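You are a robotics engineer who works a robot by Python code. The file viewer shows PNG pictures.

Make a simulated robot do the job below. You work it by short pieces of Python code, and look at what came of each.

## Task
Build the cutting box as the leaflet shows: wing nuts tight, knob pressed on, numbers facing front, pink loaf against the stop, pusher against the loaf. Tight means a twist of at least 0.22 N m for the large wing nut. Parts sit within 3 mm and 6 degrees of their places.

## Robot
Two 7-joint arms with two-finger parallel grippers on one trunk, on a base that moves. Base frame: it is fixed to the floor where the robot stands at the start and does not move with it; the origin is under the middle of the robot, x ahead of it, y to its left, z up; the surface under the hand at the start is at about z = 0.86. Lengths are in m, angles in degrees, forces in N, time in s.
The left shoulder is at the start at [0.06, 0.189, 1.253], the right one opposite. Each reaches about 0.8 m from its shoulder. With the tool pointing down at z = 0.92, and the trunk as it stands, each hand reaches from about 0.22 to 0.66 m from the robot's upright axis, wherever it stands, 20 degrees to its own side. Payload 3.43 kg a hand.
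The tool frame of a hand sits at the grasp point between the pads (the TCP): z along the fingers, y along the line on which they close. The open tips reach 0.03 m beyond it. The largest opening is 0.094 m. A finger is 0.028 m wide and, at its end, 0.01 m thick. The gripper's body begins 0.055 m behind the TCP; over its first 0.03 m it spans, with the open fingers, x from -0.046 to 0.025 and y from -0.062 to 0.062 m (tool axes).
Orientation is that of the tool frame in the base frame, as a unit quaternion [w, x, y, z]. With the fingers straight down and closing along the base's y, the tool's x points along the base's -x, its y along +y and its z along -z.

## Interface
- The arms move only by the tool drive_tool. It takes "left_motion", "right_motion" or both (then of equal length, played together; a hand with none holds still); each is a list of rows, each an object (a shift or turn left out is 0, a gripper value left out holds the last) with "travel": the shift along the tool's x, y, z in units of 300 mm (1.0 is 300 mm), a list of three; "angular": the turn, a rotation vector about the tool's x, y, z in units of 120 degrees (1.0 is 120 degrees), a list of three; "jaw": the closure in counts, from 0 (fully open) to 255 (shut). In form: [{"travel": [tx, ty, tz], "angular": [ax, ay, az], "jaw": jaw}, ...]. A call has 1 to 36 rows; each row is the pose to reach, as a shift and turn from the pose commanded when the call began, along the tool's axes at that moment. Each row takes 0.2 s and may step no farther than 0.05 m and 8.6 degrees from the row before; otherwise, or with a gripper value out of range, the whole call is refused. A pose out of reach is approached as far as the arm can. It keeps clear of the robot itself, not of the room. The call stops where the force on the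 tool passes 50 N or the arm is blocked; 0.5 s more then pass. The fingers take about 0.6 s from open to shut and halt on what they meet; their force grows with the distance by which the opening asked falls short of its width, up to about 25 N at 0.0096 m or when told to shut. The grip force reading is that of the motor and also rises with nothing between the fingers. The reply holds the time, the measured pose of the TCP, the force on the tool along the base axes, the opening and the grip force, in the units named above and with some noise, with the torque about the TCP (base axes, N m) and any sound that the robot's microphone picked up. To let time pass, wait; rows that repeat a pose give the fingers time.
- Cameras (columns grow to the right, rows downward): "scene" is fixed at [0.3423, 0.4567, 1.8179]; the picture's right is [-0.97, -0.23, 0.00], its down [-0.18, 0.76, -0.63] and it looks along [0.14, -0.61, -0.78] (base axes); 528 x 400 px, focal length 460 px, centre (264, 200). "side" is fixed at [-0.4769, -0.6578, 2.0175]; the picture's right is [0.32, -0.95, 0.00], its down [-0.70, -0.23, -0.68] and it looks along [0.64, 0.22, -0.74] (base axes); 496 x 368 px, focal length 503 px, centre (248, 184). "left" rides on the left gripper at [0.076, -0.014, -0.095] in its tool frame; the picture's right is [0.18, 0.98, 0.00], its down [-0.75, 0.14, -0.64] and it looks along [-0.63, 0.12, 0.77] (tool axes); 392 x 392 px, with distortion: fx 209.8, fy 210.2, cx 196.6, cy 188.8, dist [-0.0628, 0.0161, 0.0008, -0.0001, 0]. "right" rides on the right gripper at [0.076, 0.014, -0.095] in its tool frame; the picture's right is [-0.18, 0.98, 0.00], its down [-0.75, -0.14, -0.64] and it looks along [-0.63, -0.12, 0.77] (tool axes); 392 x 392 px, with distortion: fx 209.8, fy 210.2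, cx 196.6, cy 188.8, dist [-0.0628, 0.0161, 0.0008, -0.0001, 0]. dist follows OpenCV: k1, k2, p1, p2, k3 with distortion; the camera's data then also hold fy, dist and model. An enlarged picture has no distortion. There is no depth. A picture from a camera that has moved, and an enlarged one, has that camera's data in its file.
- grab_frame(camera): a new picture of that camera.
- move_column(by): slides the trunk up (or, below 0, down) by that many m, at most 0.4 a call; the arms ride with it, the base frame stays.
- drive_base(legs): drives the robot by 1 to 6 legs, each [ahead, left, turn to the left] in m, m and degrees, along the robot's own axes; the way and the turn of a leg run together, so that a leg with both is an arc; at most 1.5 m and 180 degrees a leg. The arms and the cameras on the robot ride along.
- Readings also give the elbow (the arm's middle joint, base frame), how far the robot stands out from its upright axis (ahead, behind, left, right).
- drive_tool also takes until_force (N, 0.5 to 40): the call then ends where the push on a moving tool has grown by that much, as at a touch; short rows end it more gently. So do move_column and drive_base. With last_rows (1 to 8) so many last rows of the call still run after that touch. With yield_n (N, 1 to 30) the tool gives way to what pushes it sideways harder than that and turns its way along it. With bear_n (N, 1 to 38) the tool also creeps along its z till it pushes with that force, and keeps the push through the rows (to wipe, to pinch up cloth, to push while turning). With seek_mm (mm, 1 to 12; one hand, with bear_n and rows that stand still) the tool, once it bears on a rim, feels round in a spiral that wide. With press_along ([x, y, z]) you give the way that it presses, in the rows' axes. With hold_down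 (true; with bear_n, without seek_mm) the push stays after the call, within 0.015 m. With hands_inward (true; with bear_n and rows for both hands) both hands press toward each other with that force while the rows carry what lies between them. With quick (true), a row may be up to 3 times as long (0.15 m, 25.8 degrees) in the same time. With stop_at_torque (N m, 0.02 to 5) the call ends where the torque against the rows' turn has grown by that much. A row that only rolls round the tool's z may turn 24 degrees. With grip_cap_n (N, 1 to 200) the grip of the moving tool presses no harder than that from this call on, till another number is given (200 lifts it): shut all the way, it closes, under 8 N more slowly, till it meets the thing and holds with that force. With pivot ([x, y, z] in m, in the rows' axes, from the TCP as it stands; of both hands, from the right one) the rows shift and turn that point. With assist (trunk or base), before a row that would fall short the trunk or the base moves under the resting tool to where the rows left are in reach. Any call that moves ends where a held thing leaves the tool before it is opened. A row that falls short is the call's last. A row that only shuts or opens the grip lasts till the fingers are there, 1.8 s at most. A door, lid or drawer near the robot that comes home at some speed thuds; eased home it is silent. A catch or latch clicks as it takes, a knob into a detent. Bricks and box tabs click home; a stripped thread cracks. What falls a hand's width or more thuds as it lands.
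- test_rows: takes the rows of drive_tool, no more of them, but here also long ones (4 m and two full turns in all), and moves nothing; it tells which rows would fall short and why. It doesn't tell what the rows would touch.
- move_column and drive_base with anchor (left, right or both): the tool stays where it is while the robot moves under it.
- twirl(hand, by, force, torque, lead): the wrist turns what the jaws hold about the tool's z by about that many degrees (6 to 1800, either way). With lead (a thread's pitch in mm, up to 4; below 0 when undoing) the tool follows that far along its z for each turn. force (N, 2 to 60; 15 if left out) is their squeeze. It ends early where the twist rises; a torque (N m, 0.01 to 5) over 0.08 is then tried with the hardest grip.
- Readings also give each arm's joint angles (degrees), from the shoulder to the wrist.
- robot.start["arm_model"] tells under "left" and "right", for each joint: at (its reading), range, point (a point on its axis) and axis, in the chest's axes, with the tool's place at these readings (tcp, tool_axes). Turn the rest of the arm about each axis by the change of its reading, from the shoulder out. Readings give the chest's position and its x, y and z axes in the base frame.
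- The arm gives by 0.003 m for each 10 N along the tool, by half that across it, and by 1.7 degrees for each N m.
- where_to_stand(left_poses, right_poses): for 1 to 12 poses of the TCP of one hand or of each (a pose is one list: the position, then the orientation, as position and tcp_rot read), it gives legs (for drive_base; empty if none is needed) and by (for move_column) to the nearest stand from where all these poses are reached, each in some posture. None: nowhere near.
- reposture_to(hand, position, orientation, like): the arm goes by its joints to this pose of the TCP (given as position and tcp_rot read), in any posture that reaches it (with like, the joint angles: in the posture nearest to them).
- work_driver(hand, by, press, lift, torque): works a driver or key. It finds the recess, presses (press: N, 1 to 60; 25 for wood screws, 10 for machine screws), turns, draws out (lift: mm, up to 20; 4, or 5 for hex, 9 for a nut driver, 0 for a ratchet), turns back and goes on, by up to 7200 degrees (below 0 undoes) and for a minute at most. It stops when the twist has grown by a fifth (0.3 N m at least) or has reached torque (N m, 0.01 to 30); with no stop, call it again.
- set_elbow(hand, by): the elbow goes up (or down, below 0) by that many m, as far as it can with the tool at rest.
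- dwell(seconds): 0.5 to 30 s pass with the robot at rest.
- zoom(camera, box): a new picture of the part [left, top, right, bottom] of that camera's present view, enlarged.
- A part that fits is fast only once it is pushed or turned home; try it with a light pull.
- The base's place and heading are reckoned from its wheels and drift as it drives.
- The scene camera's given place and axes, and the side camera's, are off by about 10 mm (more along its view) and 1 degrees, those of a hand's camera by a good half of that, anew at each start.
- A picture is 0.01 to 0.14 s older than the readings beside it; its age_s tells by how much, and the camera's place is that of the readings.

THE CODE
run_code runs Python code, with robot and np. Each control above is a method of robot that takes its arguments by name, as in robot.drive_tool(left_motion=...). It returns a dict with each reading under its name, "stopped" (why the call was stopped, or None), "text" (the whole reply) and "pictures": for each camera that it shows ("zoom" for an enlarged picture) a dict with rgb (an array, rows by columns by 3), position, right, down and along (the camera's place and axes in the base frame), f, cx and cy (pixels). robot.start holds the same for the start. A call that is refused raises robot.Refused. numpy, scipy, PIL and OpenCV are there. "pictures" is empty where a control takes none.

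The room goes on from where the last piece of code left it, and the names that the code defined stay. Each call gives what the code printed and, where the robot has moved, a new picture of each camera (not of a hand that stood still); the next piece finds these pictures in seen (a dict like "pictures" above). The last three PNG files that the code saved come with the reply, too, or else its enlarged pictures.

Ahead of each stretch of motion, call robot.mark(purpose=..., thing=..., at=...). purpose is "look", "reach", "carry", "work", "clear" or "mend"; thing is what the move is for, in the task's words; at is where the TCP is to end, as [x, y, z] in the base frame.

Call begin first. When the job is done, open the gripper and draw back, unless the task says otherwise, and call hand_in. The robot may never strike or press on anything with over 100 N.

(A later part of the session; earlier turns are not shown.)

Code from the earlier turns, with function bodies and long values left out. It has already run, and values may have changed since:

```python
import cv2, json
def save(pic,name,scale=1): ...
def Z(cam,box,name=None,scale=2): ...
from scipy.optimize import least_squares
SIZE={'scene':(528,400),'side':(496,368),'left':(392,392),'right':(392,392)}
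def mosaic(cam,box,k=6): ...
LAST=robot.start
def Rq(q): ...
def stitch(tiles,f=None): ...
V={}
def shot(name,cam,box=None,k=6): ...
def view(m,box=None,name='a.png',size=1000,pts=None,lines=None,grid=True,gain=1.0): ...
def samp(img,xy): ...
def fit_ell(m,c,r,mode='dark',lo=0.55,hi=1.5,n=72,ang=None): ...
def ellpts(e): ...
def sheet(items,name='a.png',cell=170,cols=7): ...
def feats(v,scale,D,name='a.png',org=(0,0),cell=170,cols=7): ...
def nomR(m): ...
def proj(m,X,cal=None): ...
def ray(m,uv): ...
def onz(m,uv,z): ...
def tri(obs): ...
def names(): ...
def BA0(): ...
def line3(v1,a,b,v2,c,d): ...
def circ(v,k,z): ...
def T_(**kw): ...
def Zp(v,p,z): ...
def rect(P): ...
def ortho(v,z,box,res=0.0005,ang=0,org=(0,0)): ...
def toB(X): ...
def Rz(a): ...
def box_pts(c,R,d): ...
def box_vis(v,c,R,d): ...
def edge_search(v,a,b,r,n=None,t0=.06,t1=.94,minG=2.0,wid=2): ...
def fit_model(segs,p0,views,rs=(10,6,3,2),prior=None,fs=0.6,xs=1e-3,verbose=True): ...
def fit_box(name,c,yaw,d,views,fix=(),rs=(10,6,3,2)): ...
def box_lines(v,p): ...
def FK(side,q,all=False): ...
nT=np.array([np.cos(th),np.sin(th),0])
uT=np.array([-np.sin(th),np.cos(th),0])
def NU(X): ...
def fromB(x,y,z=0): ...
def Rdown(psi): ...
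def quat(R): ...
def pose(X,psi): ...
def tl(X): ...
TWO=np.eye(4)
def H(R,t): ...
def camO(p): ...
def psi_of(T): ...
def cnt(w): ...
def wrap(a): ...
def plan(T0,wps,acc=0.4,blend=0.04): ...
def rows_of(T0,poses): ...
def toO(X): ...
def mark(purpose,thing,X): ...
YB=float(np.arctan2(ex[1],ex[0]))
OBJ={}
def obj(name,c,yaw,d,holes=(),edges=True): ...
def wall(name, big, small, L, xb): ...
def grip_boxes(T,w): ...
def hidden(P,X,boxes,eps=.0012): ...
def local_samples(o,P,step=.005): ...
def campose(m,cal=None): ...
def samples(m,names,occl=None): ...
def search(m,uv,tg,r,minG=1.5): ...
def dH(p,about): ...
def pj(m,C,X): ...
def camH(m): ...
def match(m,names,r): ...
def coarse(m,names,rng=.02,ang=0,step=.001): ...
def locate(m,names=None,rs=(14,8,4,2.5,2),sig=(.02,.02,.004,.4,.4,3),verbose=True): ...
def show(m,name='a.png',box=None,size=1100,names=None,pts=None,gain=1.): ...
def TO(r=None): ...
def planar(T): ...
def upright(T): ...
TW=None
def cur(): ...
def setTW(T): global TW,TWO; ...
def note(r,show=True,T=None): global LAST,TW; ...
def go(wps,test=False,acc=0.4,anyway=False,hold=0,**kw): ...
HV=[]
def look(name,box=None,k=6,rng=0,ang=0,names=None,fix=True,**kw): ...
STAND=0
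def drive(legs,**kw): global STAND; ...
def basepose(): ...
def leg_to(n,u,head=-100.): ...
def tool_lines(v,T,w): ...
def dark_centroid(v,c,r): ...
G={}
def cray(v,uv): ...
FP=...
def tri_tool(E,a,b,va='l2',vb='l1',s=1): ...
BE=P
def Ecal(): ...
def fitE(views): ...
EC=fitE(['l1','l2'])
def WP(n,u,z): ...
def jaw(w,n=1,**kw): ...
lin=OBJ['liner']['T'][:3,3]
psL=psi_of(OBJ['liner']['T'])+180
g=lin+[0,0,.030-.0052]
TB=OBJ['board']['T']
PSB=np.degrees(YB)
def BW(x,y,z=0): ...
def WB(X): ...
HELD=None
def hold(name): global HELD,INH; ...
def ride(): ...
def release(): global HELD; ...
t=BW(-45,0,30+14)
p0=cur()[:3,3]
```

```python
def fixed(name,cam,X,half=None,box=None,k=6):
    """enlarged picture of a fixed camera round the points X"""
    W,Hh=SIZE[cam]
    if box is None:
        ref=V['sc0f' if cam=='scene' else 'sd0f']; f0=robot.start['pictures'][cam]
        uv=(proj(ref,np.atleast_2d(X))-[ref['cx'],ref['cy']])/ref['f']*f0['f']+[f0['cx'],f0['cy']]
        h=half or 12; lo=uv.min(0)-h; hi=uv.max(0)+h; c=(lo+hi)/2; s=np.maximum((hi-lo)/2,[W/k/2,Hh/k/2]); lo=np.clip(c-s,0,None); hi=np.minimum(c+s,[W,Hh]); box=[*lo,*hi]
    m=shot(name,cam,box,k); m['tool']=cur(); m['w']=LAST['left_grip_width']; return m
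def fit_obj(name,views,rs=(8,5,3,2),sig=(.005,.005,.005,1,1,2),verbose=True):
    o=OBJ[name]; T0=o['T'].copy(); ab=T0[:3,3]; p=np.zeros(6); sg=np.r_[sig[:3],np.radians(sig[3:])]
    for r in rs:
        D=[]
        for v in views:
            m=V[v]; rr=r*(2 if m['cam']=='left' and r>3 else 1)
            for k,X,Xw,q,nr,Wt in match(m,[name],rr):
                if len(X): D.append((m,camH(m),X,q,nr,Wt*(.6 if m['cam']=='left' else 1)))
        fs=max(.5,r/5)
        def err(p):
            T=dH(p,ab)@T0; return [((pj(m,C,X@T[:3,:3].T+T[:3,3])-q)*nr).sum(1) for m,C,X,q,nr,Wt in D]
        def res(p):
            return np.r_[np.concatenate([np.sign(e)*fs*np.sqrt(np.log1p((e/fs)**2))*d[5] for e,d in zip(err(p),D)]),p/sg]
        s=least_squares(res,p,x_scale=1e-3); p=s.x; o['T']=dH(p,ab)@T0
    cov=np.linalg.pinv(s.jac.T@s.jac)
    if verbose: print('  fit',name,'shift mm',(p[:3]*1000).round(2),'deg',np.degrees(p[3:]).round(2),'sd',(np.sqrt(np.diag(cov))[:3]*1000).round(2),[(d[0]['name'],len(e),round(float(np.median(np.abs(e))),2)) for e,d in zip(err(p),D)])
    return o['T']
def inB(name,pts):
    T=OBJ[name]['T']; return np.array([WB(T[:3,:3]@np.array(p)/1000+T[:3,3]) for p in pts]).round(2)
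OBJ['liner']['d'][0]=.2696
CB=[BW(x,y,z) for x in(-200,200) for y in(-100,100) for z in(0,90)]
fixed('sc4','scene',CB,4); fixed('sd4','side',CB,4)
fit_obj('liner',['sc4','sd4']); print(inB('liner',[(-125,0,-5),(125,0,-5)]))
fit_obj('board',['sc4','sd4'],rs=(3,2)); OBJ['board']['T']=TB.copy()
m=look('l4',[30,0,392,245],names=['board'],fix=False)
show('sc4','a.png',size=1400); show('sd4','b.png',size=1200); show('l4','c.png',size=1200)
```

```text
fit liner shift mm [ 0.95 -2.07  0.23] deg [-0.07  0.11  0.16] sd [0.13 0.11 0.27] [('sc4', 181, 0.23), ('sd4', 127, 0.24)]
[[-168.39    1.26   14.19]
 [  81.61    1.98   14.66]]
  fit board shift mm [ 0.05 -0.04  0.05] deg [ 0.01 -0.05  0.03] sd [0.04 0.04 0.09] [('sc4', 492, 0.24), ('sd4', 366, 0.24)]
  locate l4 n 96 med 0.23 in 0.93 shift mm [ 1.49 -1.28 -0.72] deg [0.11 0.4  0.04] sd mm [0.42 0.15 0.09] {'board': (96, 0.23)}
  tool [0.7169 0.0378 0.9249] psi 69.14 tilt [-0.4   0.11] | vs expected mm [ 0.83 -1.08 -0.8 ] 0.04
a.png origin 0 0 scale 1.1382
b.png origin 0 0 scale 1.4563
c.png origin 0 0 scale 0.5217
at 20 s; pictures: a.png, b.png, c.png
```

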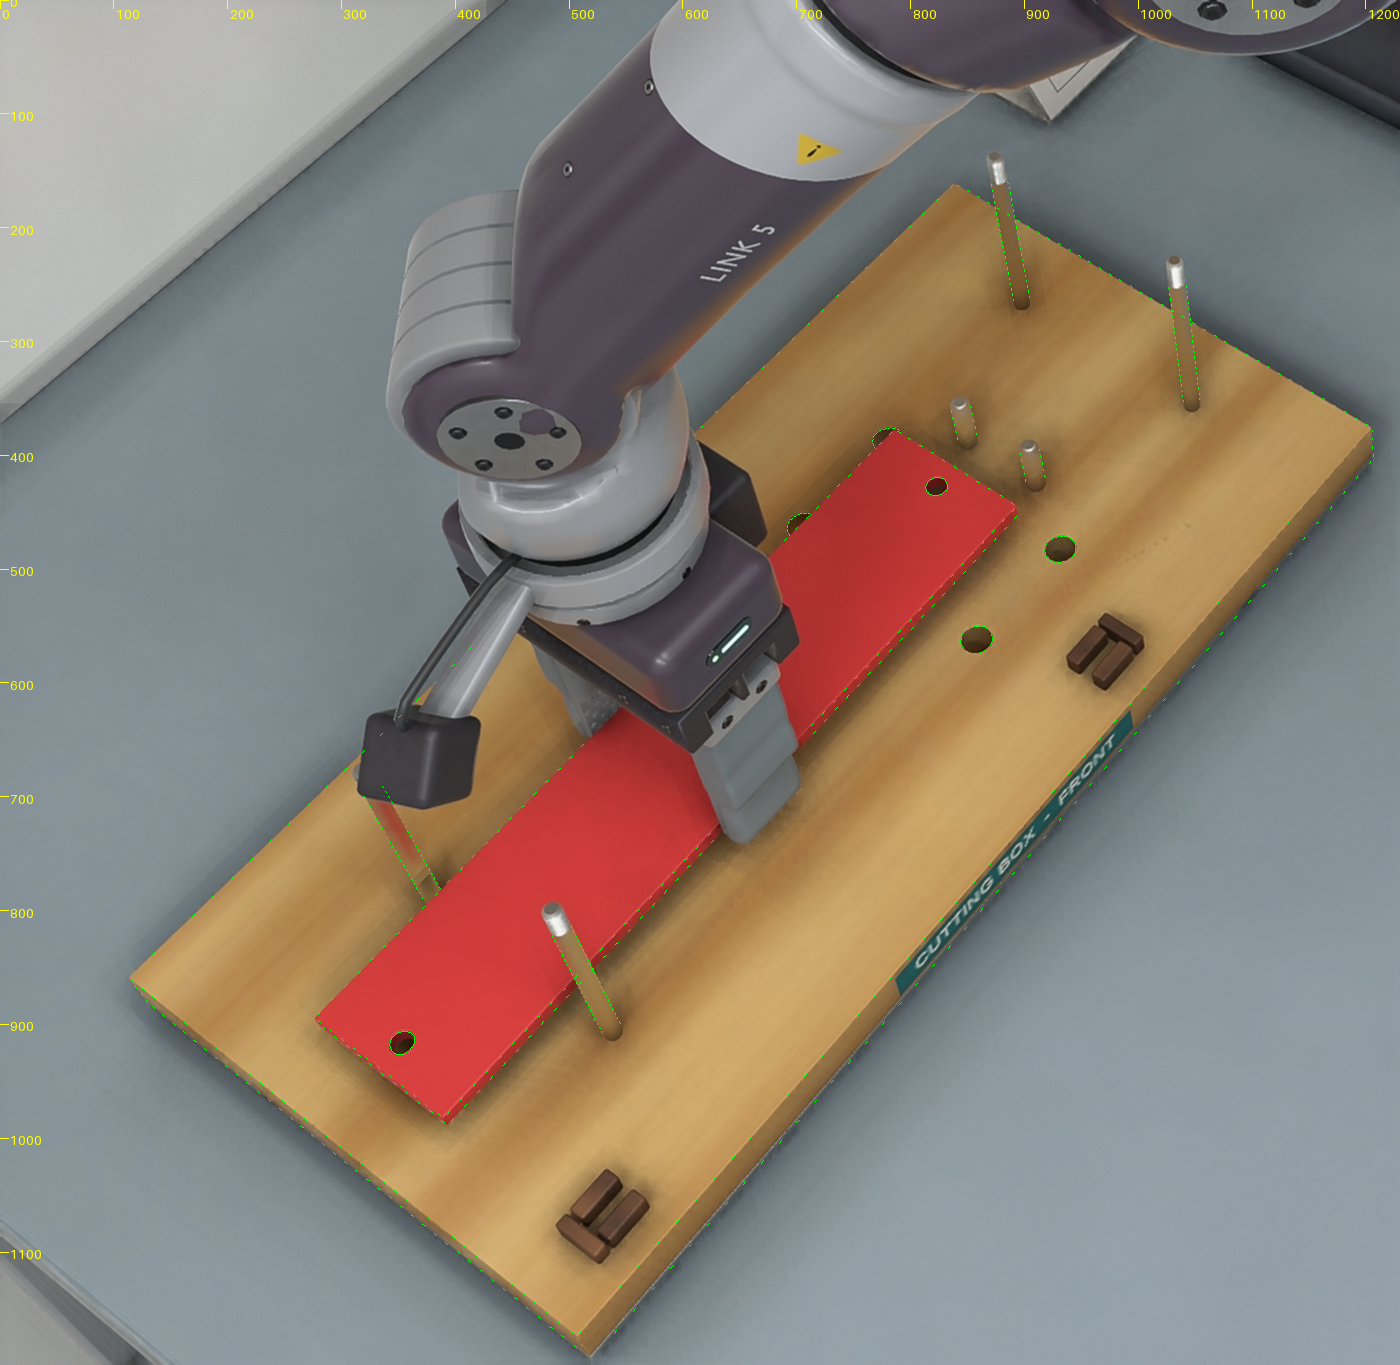

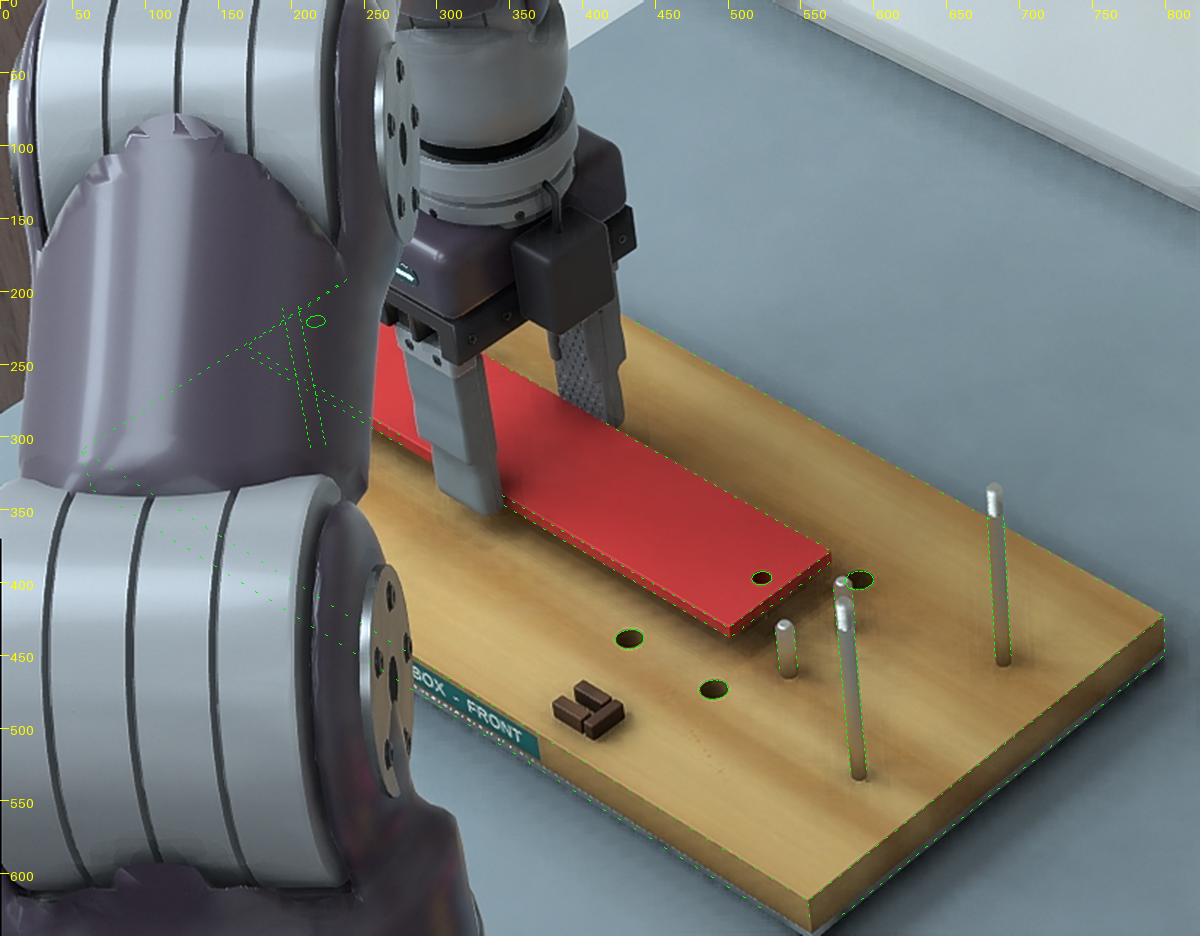

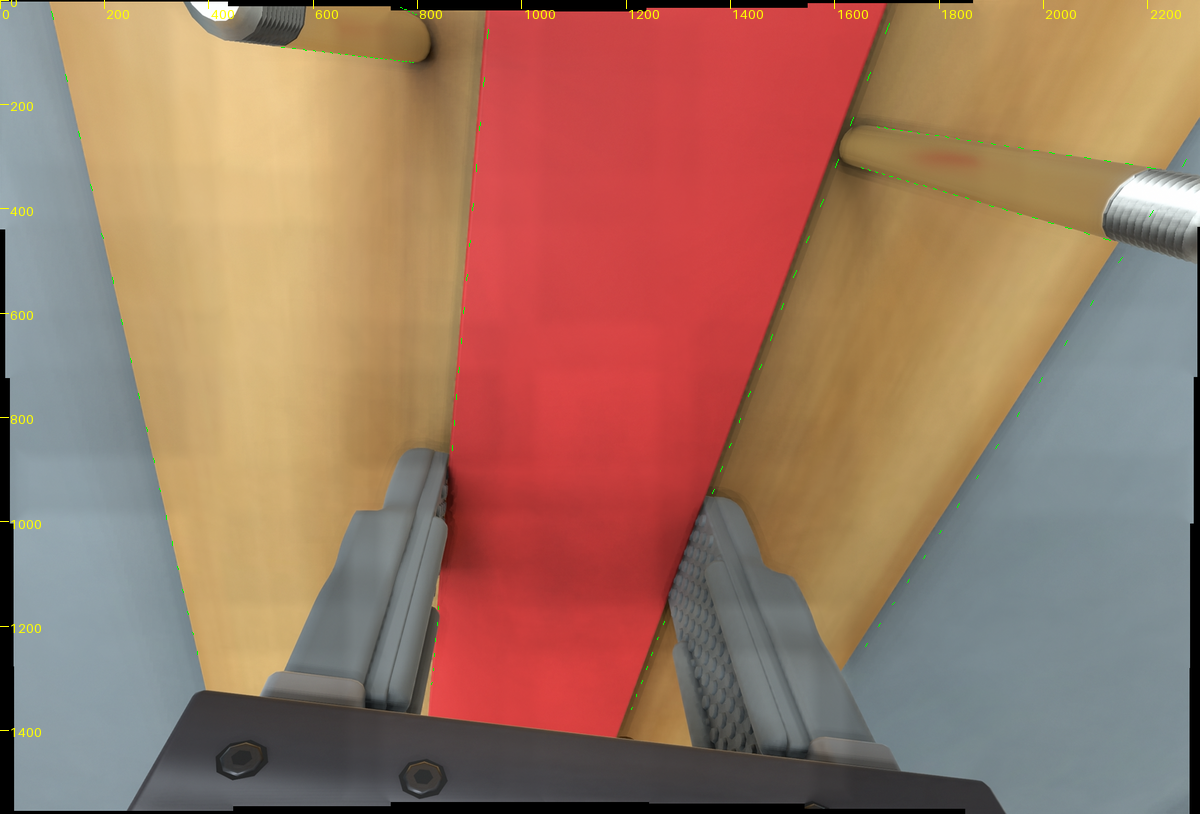

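```python
HV.remove('l4')
def tool_for(Tobj_target):
    """upright tool pose that puts the held part's measured pose on the target"""
    To=OBJ[HELD]['T']; da=wrap(psi_of(Tobj_target)-psi_of(To)); T=cur(); R=Rz(np.radians(da))
    return Tobj_target[:3,3]+R@(T[:3,3]-To[:3,3]),psi_of(T)+da
def TBpose(x,y,z,yaw=0): return TB@H(Rz(np.radians(yaw)),np.array([x,y,z])/1000)
INH=np.linalg.inv(cur())@OBJ['liner']['T']
p,ps=tool_for(TBpose(-45,0,5)); print(p,ps)
go([dict(p=p+[0,0,.009],psi=ps,b=.002,v=.1),dict(p=p+[0,0,-.002],psi=ps,v=.05)],until_force=4); ride()
fixed('sc5','scene',CB,4); fixed('sd5','side',CB,4)
fit_obj('liner',['sc5','sd5']); print(inB('liner',[(-125,0,-5),(125,0,-5)]))
sheet([(v,v,proj(v,BW(x,0,5)),40,[]) for v in('sc5','sd5') for x in(-170,80)],'a.png',330,4)
```

```text
[0.7152 0.041  0.9112] 68.93313931729769
t 22.1 stop: stopped in row 7 (left hand): the force on the tool changed by as much as was asked; the commanded pose now lies on the row's line, as far along as the tool got | W [0.716  0.0411 0.9126] psi 68.72 read-W mm [0. 0. 0.] 0.00 tilt [0.09 0.07] 
   F [-1.7, 0.5, 0.9] M [-0.02, -0.07, 0.03] w 0.0562 g 25.1 | J [119.7, 69.1, 11.1, 58.2, 0.0, 41.5, -131.1] chest z 1.2497
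    ["stopped in row 7 (left hand): the force on the tool changed by as much as was asked; the commanded pose now lies on the row's line, as far along as the tool got"]
  fit liner shift mm [-0.57  0.03 -0.93] deg [-0.15  0.23 -0.16] sd [0.11 0.09 0.23] [('sc5', 188, 0.01), ('sd5', 131, 0.22)]
[[-170.16    0.95   -0.3 ]
 [  79.83   -0.64    1.13]]
at 22 s; pictures: scene, left, side, a.png
```

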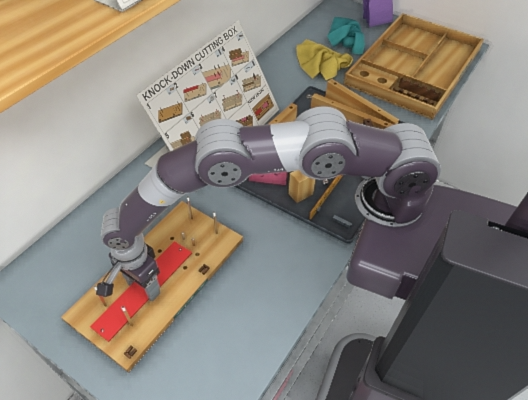

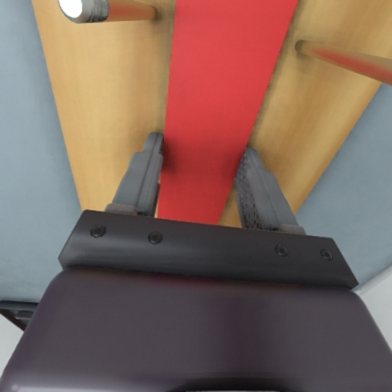

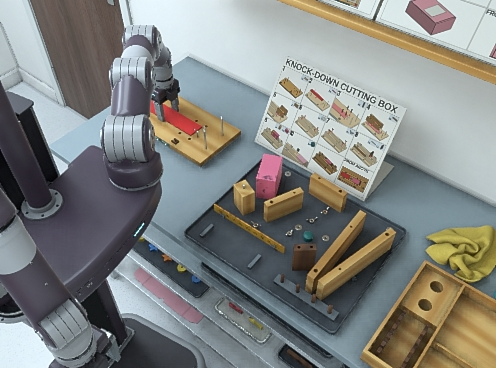

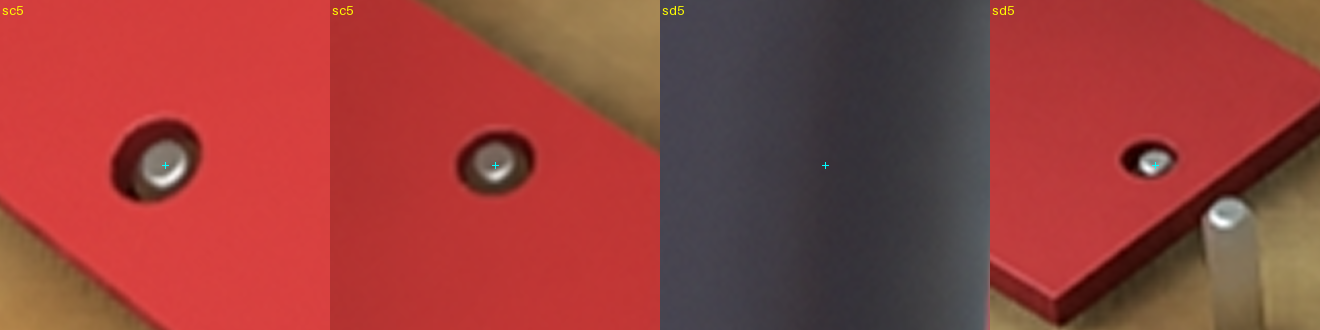

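```python
for i,c in enumerate([(0.2104,-0.5184),(0.1947,-0.5635),(0.1784,-0.6085),(0.1627,-0.6535)]):
    obj(f'D{i+1}',[*c,.902],0,[.007,.007,.038],edges=False); OBJ[f'D{i+1}']['cyl']=[(0,0,-.024,-.004,.010)]
    fit_obj(f'D{i+1}',['sc1','sd0','r0','l1'],rs=(5,3,2),sig=(.003,.003,1e-6,1e-3,1e-3,1e-3)); print(OBJ[f'D{i+1}']['T'][:3,3],NU(OBJ[f'D{i+1}']['T'][:3,3]))
def ring(c,D,n=40): t=np.linspace(0,2*np.pi,n); return np.array(c)+np.stack([D/2*np.cos(t),D/2*np.sin(t),0*t],1)
it=[]
for k in('D1','D4'):
    c=OBJ[k]['T'][:3,3]
    for v in('sc1','sd0','r0','l1'): it.append((v,v,proj(v,c-[0,0,.012]),60 if v in('sc1','sd0') else 85,[proj(v,ring(c,.007)),proj(v,ring(c-[0,0,.0015],.010)),proj(v,ring([c[0],c[1],.873],.011))]))
sheet(it,'a.png',340,4)
for k in('L1','L2'):
    o=OBJ[k]; X=box_pts(o['T'][:3,3],o['T'][:3,:3],o['d']); print(k,[NU(x) for x in X[1::2]])
```

```text
fit D1 shift mm [-0.55 -0.45  0.  ] deg [ 0. -0. -0.] sd [0.12 0.11 0.  ] [('sc1', 12, 0.25), ('sd0', 12, 0.25), ('r0', 12, 0.26), ('l1', 12, 0.52)]
[ 0.2099 -0.5188  0.902 ] [ 0.3747 -0.4158]
  fit D2 shift mm [-0.63 -0.68  0.  ] deg [ 0. -0.  0.] sd [0.07 0.16 0.  ] [('sc1', 12, 0.25), ('sd0', 12, 0.43), ('r0', 12, 0.42), ('l1', 8, 0.5)]
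[ 0.1941 -0.5642  0.902 ] [ 0.3753 -0.4638]
  fit D3 shift mm [-0.15 -1.08 -0.  ] deg [ 0. -0. -0.] sd [0.06 0.15 0.  ] [('sc1', 12, 0.38), ('sd0', 12, 0.27), ('r0', 12, 0.5), ('l1', 12, 0.62)]
[ 0.1782 -0.6096  0.902 ] [ 0.376  -0.5119]
  fit D4 shift mm [-0.23 -1.34  0.  ] deg [ 0.  0. -0.] sd [0.06 0.15 0.  ] [('sc1', 12, 0.26), ('sd0', 12, 0.35), ('r0', 12, 0.5), ('l1', 12, 0.13)]
[ 0.1625 -0.6548  0.902 ] [ 0.3766 -0.5598]
L1 [array([ 0.6578, -0.4711]), array([ 0.6581, -0.491 ]), array([ 0.3944, -0.4743]), array([ 0.3947, -0.4942])]
L2 [array([ 0.3945, -0.5236]), array([ 0.3991, -0.5043]), array([ 0.6506, -0.585 ]), array([ 0.6553, -0.5656])]
at 22 s; pictures: a.png
```

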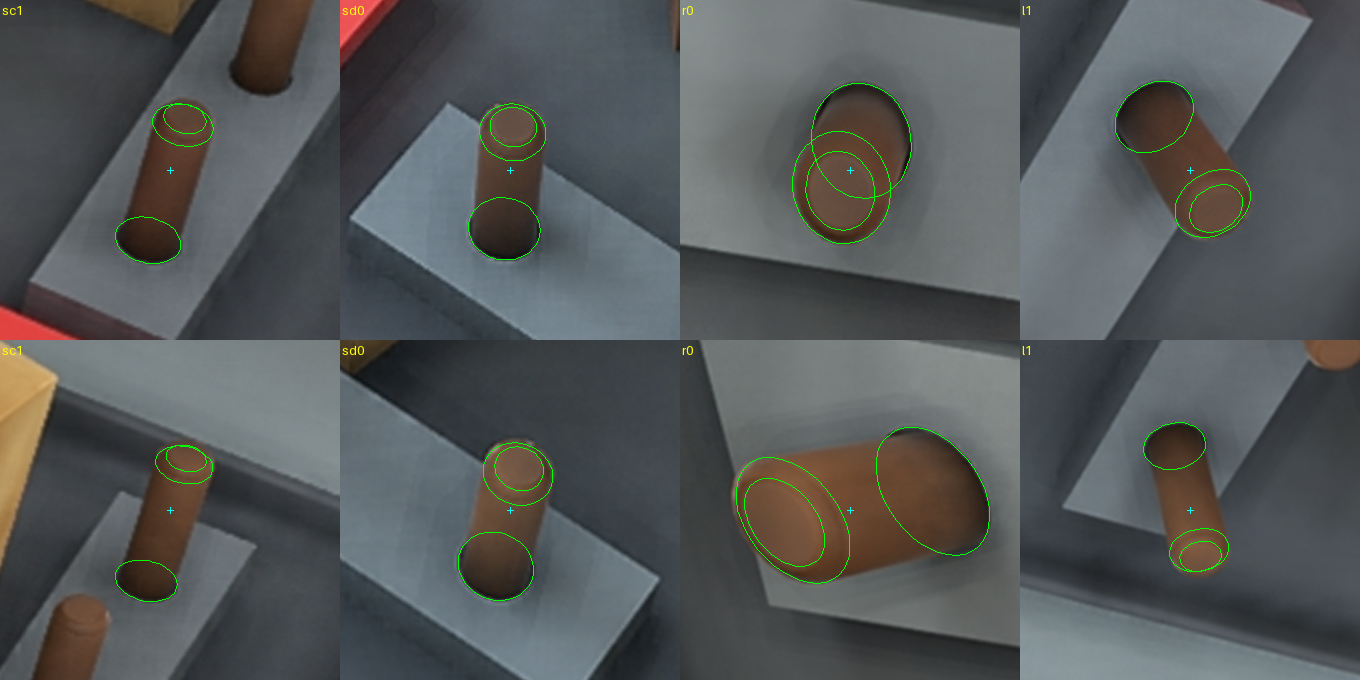

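```python
for i in range(1,5):
    o=OBJ[f'D{i}']; o['T'][2,3]=.903; o['d'][2]=.04; o['cyl']=[(0,0,-.026,-.004,.010)]
obj('rack',np.r_[(OBJ['D1']['T'][:2,3]+OBJ['D4']['T'][:2,3])/2,.873],np.radians(-109.2),[.184,.026,.01])
FIX=[]   # (dead-reckoned commanded pose, seen pose) of this stand
def setTW(T,add=True):
    global TW,TWO,FIX
    if add: FIX.append((TW.copy(),upright(T)))
    A=np.array([a[:2,3] for a,b in FIX]); B=np.array([b[:2,3] for a,b in FIX]); dy=np.radians([wrap(psi_of(b)-psi_of(a)) for a,b in FIX])
    wt=.85**np.arange(len(FIX))[::-1]; A=A-np.average(A,0,wt); B=B-np.average(B,0,wt); wp=1/.0008**2; wy=1/np.radians(.3)**2
    th=(wp*np.sum(wt*(A[:,0]*B[:,1]-A[:,1]*B[:,0]))+wy*np.sum(wt*dy))/(wp*np.sum(wt*(A*A).sum(1))+wy*wt.sum())
    R=Rz(th); D=H(R,T[:3,3]-R@TW[:3,3]); TW=D@TW; FIX=[(D@a,b) for a,b in FIX]
    Rw=R@TWO[:3,:3]; TWO=H(Rw,TW[:3,3]-Rw@TO()[:3,3])
def go(wps,test=False,acc=0.4,anyway=False,hold=0,pre=None,**kw):
    global TW
    T0=cur(); P=plan(T0,wps,acc); P+=[P[-1]]*hold
    if pre: P=[(T0,w) for w in pre]+P
    rows=rows_of(T0,P)
    if len(rows)>36: raise Exception('too many rows %d'%len(rows))
    t=robot.test_rows(left_motion=rows)
    if test: print(len(rows),'rows:',t['text']); return t
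    if not t['text'].startswith('every row') and not anyway: raise Exception('NOT RUN '+t['text'])
    r=robot.drive_tool(left_motion=rows,**kw); T=P[-1][0].copy()
    if r['stopped'] or 'bear_n' in kw:
        Tr=TWO@TO(r); Q=[T0]+[p[0] for p in P]; best=None
        for a,b in zip(Q[:-1],Q[1:]):
            for s in np.linspace(0,1,21):
                X=a[:3,3]+s*(b[:3,3]-a[:3,3]); ps=psi_of(a)+s*wrap(psi_of(b)-psi_of(a)); e=np.linalg.norm((X-Tr[:3,3])*[.3,.3,1])+abs(wrap(ps-psi_of(Tr)))*.0005
                if best is None or e<best[0]: best=(e,H(Rdown(ps),X))
        T=best[1]
        if 'bear_n' in kw: T[2,3]=Tr[2,3]
        if 'seek_mm' in kw or 'yield_n' in kw: T[:3,3]=Tr[:3,3]
    st=r['stopped']; r['stopped']=None; note(r,T=T); r['stopped']=st; ride(); return r
# commanded pose now, from the liner's measured place
TW=H(Rdown(68.72),BW(-45.1,.15,30.3)); TWO=H(Rz(np.radians(-.21))@TWO[:3,:3],[0,0,0]); TWO[:3,3]=TW[:3,3]-TWO[:3,:3]@TO()[:3,3]
Tl=upright(V['l3']['T']); FIX=[(H(Rdown(70.63),Tl[:3,3]),Tl),(TW.copy(),TW.copy())]
HELD=None; OBJ['liner']['skip']=False; OBJ['liner']['T']=TBpose(-45,0,5,-.3)
PSD=160.8; offD=-.0015*nT
def dowel_hover(k): c=OBJ[k]['T'][:3,3]; return np.r_[(c+offD)[:2],.977]
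p0=cur()[:3,3]; h=dowel_hover('D1')
mark('clear','red liner',p0+[0,0,.1])
go([dict(p=p0+[0,0,.11],v=.8)],pre=[.066,.066],test=True)
mark('reach','dowel',h)
go([dict(p=p0+[0,0,.115],v=.8,b=.025,w=.066),dict(p=WP(.53,-.09,1.03),psi=120,b=.15,w=.024),dict(p=h+[0,0,.04],psi=PSD,b=.03,w=.024),dict(p=h,psi=PSD,w=.024)],pre=[.066,.066])
m=look('l6',[0,0,392,255]); show('l6','a.png',size=1300)
fixed('sc6','scene',CB,4); fit_obj('liner',['sc6'],sig=(.002,.002,.002,.5,.5,1)); print(inB('liner',[(-125,0,-5),(125,0,-5)])); show('sc6','b.png')
```

```text
7 rows: every row is in reach
t 28.5 stop: None | W [ 0.2084 -0.5183  0.977 ] psi 160.80 read-W mm [-2.2  1.1 -2.4] -0.42 tilt [-0.04  0.47] 
   F [-0.1, 0.2, -0.6] M [-0.01, 0.01, -0.01] w 0.0244 g 0.1 | J [7.0, 35.0, 28.3, 94.3, 0.2, 22.6, 73.5] chest z 1.2496
  locate l6 n 531 med 0.41 in 0.80 shift mm [-0.38  0.08 -0.16] deg [ 0.43  0.08 -0.18] sd mm [0.18 0.16 0.12] {'L1': (100, 0.52), 'L2': (73, 0.49), 'S2': (9, 0.78), 'stop': (40, 0.88), 'pusher': (33, 0.41), 'ruler': (116, 0.02), 'D1': (14, 0.4), 'D2': (14, 0.51), 'D3': (14, 0.78), 'D4': (14, 0.63), 'rack': (104, 0.23)}
  tool [ 0.2079 -0.5177  0.9767] psi 160.62 tilt [-0.08  0.43] | vs expected mm [-0.55  0.59 -0.34] -0.18
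a.png origin 0 0 scale 0.521
  fit liner shift mm [-0.16  0.43  1.01] deg [-0.03  0.24  0.11] sd [0.45 0.43 1.07] [('sc6', 221, 0.02)]
[[-170.34    0.1     0.77]
 [  79.66   -0.74    1.25]]
b.png origin 0 0 scale 0.8943
at 28 s; pictures: scene, left, side, a.png, b.png
```

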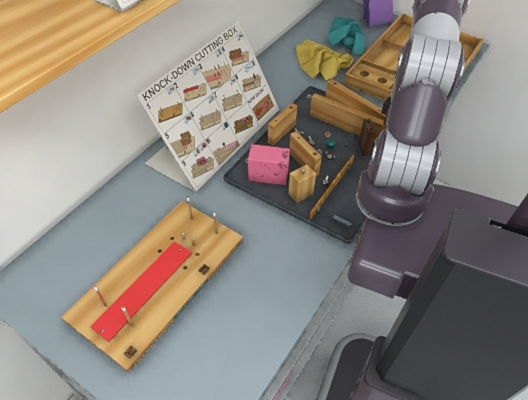

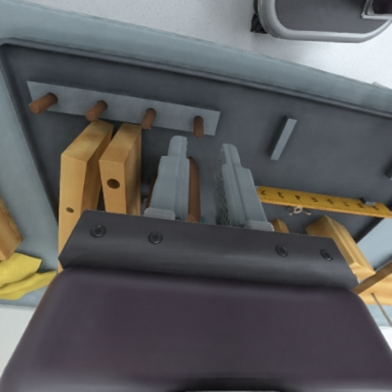

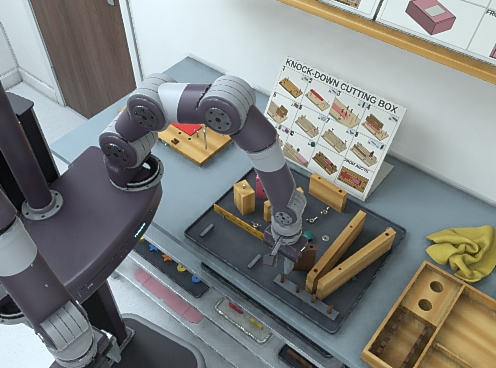

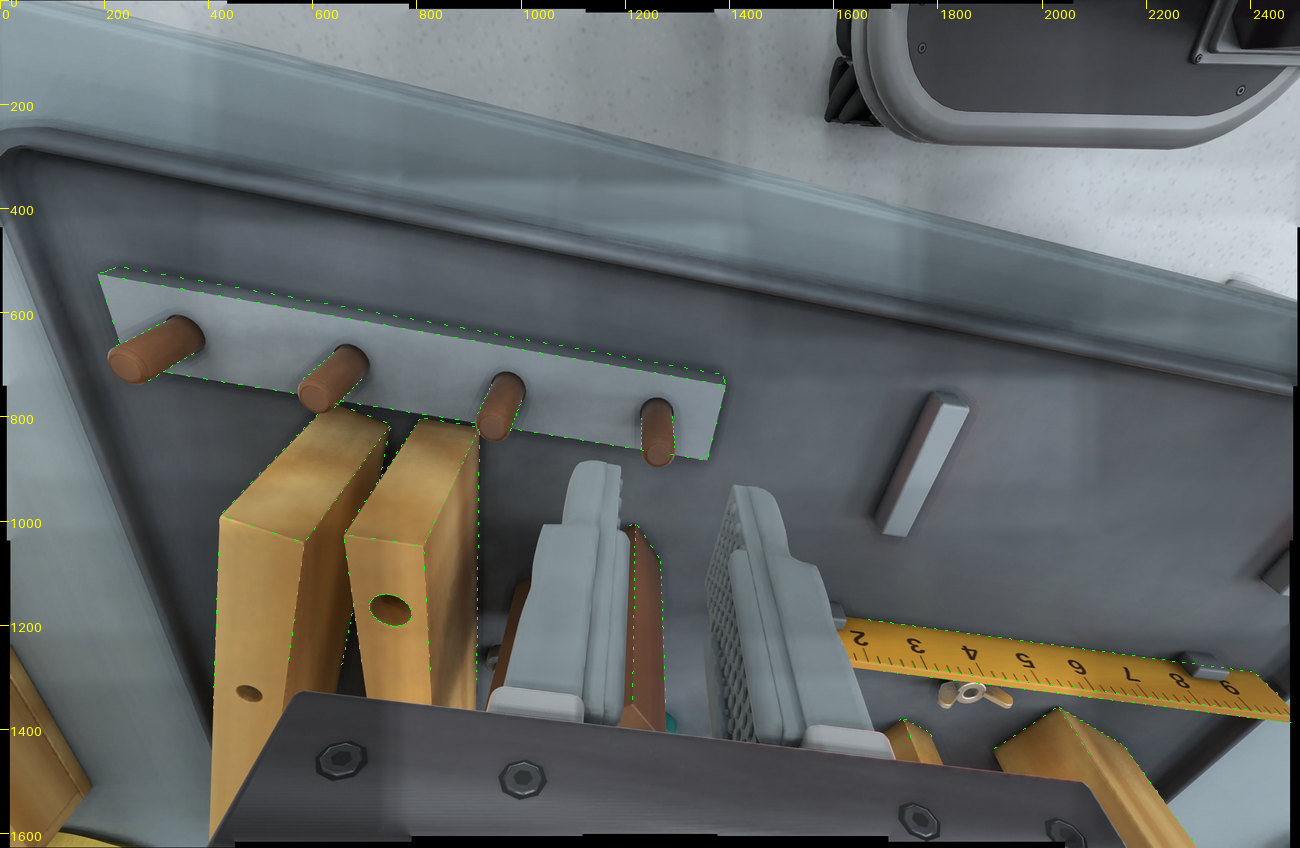

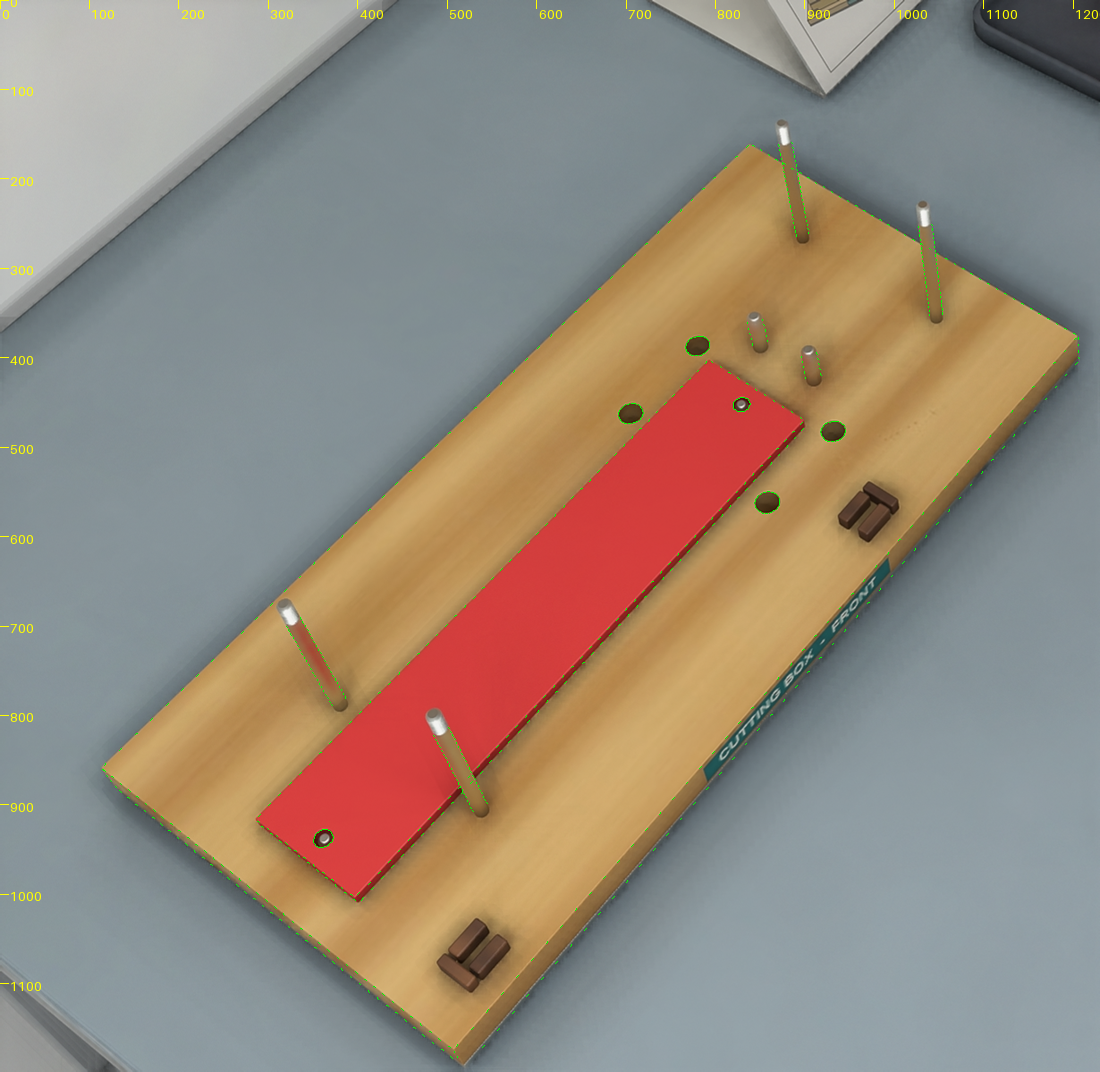

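```python
OBJ['liner']['T']=TBpose(-45.1,-.1,5,-.25)
def tiltH():
    """my best guess of the true tool pose: commanded place, read orientation"""
    T=cur(); T[:3,:3]=(TWO@TO())[:3,:3]; return T
def look(name,box=None,k=6,rng=0,ang=0,names=None,fix=True,sig=(.01,.01,.002,.15,.15,1),**kw):
    m=shot(name,'left',box or [0,0,392,255],k); m['TW0']=cur(); m['C']=tiltH()@Ecal(); m['TO']=TO(); m['camO']=LAST['camO']; m['J']=LAST['left_joint angles']; m['stand']=STAND
    if rng: coarse(m,names or [k for k in OBJ if not OBJ[k].get('skip')],rng,ang,max(.001,rng/10))
    locate(m,names,sig=sig,**kw); T=m['C']@np.linalg.inv(Ecal()); m['T']=T; HV.append(name)
    print('  tool',T[:3,3],'psi %.2f'%psi_of(T),'tilt',np.degrees(T[:2,2]).round(2),'| vs expected mm',((T[:3,3]-cur()[:3,3])*1000).round(2),'%.2f'%wrap(psi_of(T)-psi_of(cur())))
    if fix: setTW(T)
    if HELD: OBJ[HELD]['T']=T@INH
    return m
def pick_dowel(k):
    c=OBJ[k]['T'][:3,3]; g=c+offD+[0,0,.015]
    mark('reach','dowel',g)
    go([dict(p=g+[0,0,.03],psi=PSD,b=.01,w=.022),dict(p=g,psi=PSD,v=.4,w=.022)]); jaw(0); hold(k)
def carry_dowel(k,x,y):
    p0=cur()[:3,3]; t=BW(x,y-1.5,55+8)
    mark('carry','dowel',BW(x,y-1.5,40))
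    go([dict(p=p0+[0,0,.02],v=.3,b=.005),dict(p=np.r_[p0[:2],1.045],b=.04),dict(p=WP(.53,-.09,1.05),b=.15),dict(p=np.r_[t[:2],1.04],psi=PSB-90,b=.04),dict(p=t,psi=PSB-90,v=.7)])
pick_dowel('D1'); carry_dowel('D1',50,40.5)
m=look('l7'); 
fixed('sc7','scene',[BW(50,40.5,20),BW(95,-40,0)],20); fixed('sd7','side',[BW(50,40.5,20),BW(95,-40,0)],20)
show('l7','a.png',size=1300); show('sc7','b.png'); show('sd7','c.png')
```

```text
t 29.6 stop: None | W [ 0.2084 -0.5183  0.918 ] psi 160.80 read-W mm [-0.2  1.1  0.5] -0.00 tilt [0.02 0.11] 
   F [0.6, 0.6, 0.3] M [0.02, 0.02, 0.01] w 0.0222 g 0.1 | J [7.0, 43.7, 30.6, 88.9, -0.1, 16.8, 74.1] chest z 1.2496
t 30.1 stop: None | W [ 0.2084 -0.5183  0.918 ] psi 160.80 read-W mm [ 1.4 -0.2  2.1] -0.00 tilt [0.15 0.21] 
   F [0.7, -0.4, 0.3] M [-0.01, -0.04, 0.01] w 0.0086 g 25.4 | J [7.1, 43.7, 30.6, 89.0, -0.1, 16.9, 74.0] chest z 1.2496
in hand [-1.4999 -0.0209 15.    ]
t 35.7 stop: None | W [ 0.7187 -0.0638  0.9447] psi 159.10 read-W mm [ 2.5 -1.7  2.1] -0.28 tilt [-0.15 -0.21] 
   F [-0.5, -0.3, 0.6] M [-0.01, -0.01, -0.02] w 0.0086 g 24.7 | J [108.4, 57.5, 17.8, 65.8, 0.2, 38.8, -29.5] chest z 1.2497
  locate l7 n 333 med 0.49 in 0.80 shift mm [-0.7   0.69  0.84] deg [ 0.   -0.13  0.22] sd mm [0.12 0.11 0.11] {'board': (203, 0.27), 'liner': (130, 0.74)}
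  tool [ 0.7182 -0.0628  0.9457] psi 159.04 tilt [-0.02 -0.2 ] | vs expected mm [-0.41  1.01  1.02] -0.06
a.png origin 0 0 scale 0.521
b.png origin 0 0 scale 2.0
c.png origin 0 0 scale 2.0
at 36 s; pictures: scene, left, side, a.png, b.png, c.png
```

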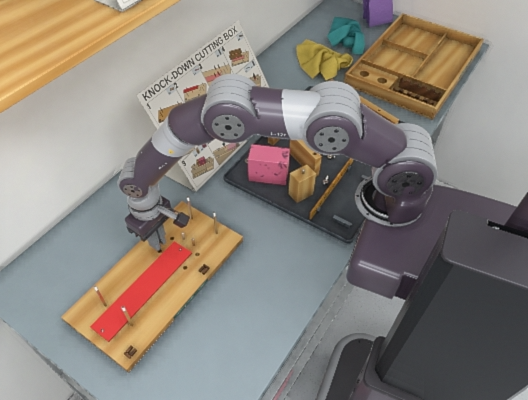

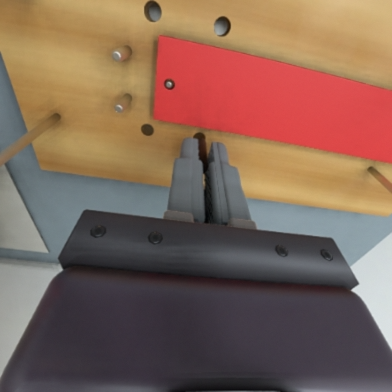

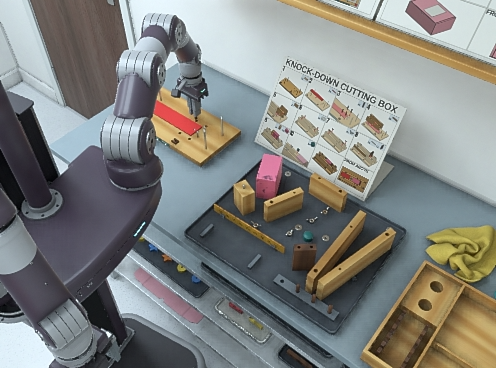

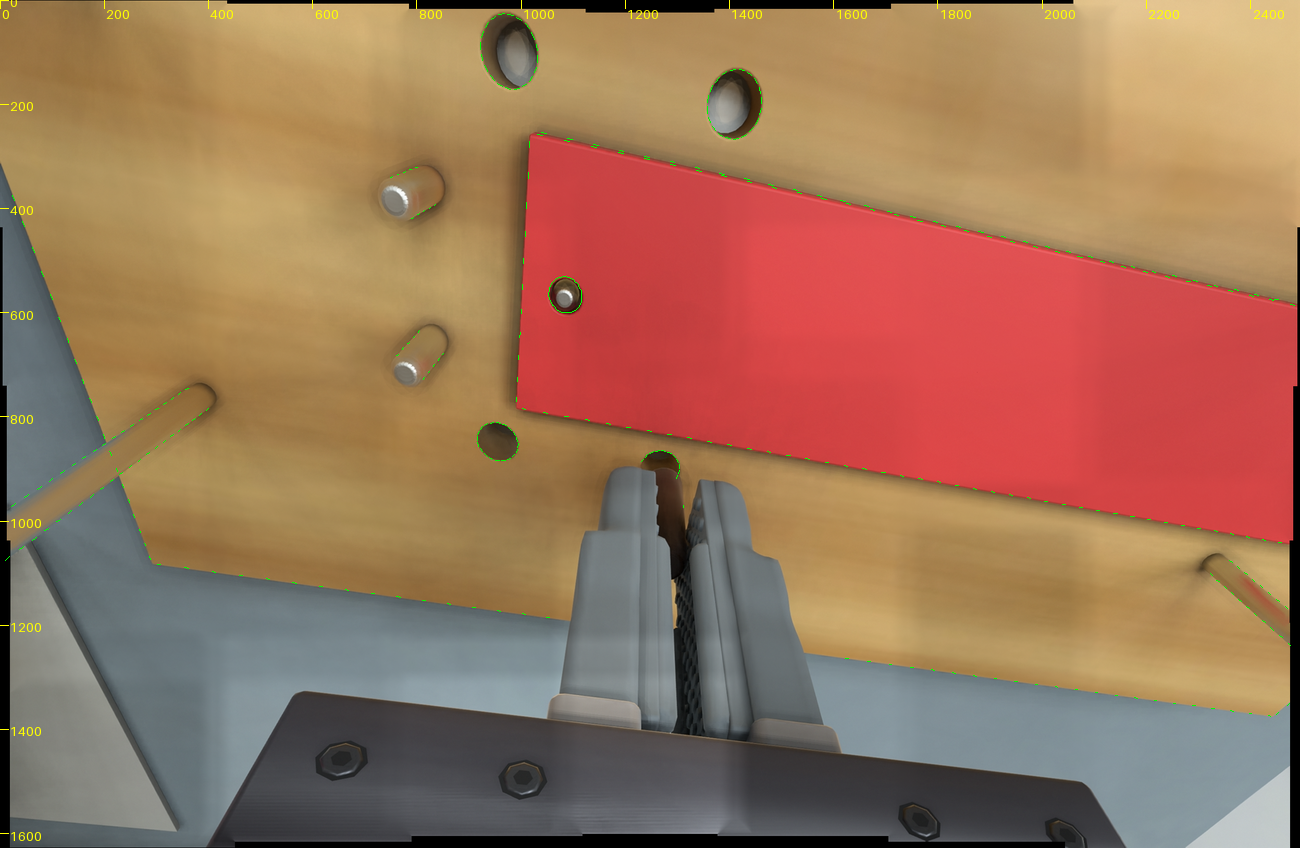

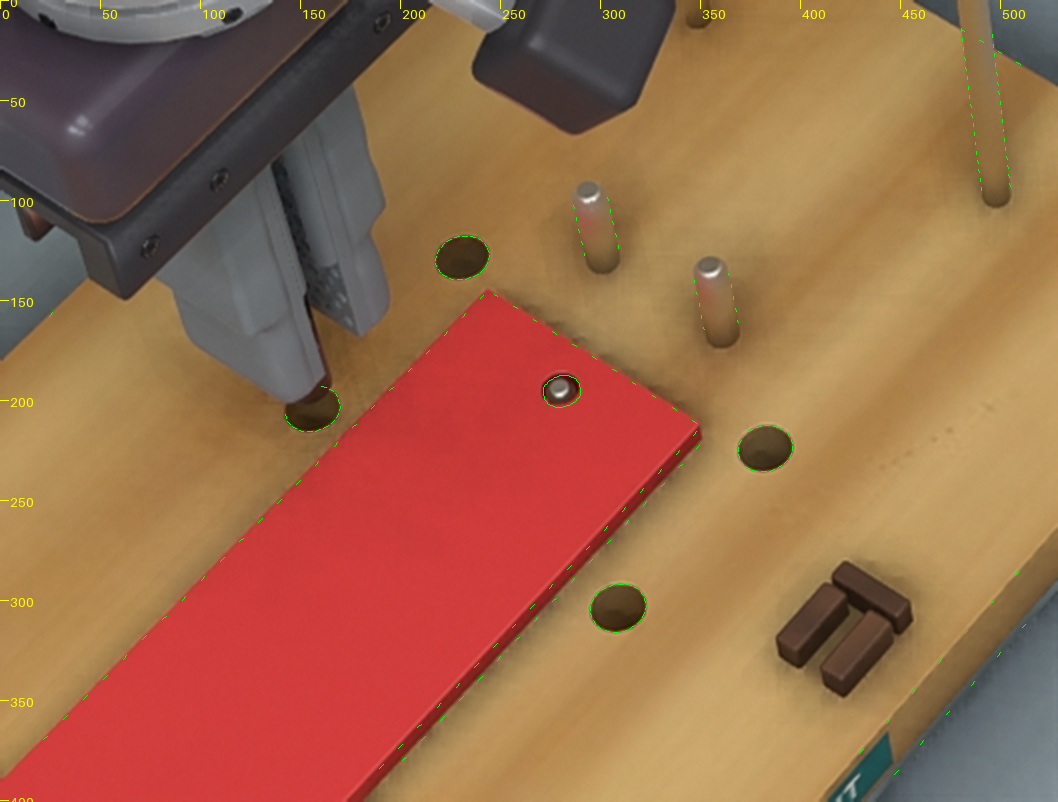

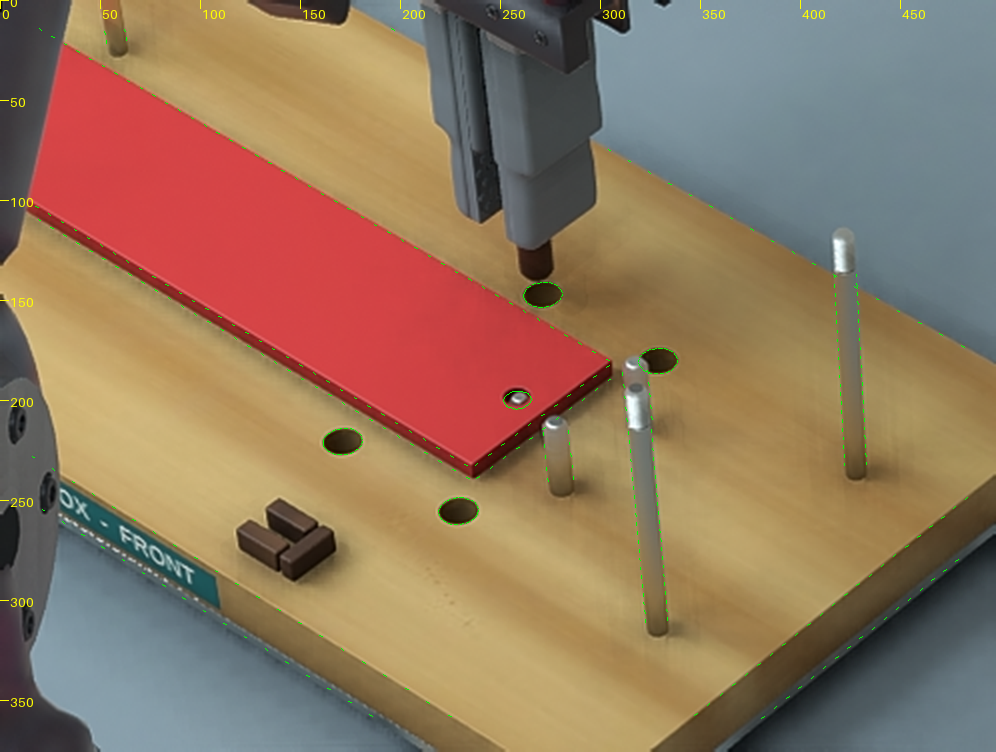

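```python
def oring(T,z,D,n=40): t=np.linspace(0,2*np.pi,n); return np.stack([D/2*np.cos(t),D/2*np.sin(t),0*t+z],1)@T[:3,:3].T+T[:3,3]
def hull(v,P): uv=proj(v,P).astype(np.float32); h=cv2.convexHull(uv)[:,0]; return np.r_[h,h[:1]]
def dowel_sil(v,T): return hull(v,np.concatenate([oring(T,z,D) for z,D in((0,.0072),(-.0016,.010),(-.0384,.010),(-.04,.0072))]))
def dowel_sheet(k,vs,name='a.png'):
    T=OBJ[k]['T']; c=T[:3,:3]@[0,0,-.03]+T[:3,3]
    sheet([(v,v,proj(v,c),130 if V[v]['cam']=='left' else 40,[dowel_sil(v,T)]) for v in vs],name,460,3); print('bottom',inB(k,[(0,0,-40)]),'top',inB(k,[(0,0,0)]))
dowel_sheet('D1',['l7','sc7','sd7'])
view('l7',[1200,840,1380,1140],'b.png',1000,gain=1.8,lines=[dowel_sil('l7',OBJ['D1']['T'])])
```

```text
bottom [[49.42 39.8   9.03]] top [[49.28 39.77 49.03]]
b.png origin 1200 840 scale 3.0
at 36 s; pictures: a.png, b.png
```

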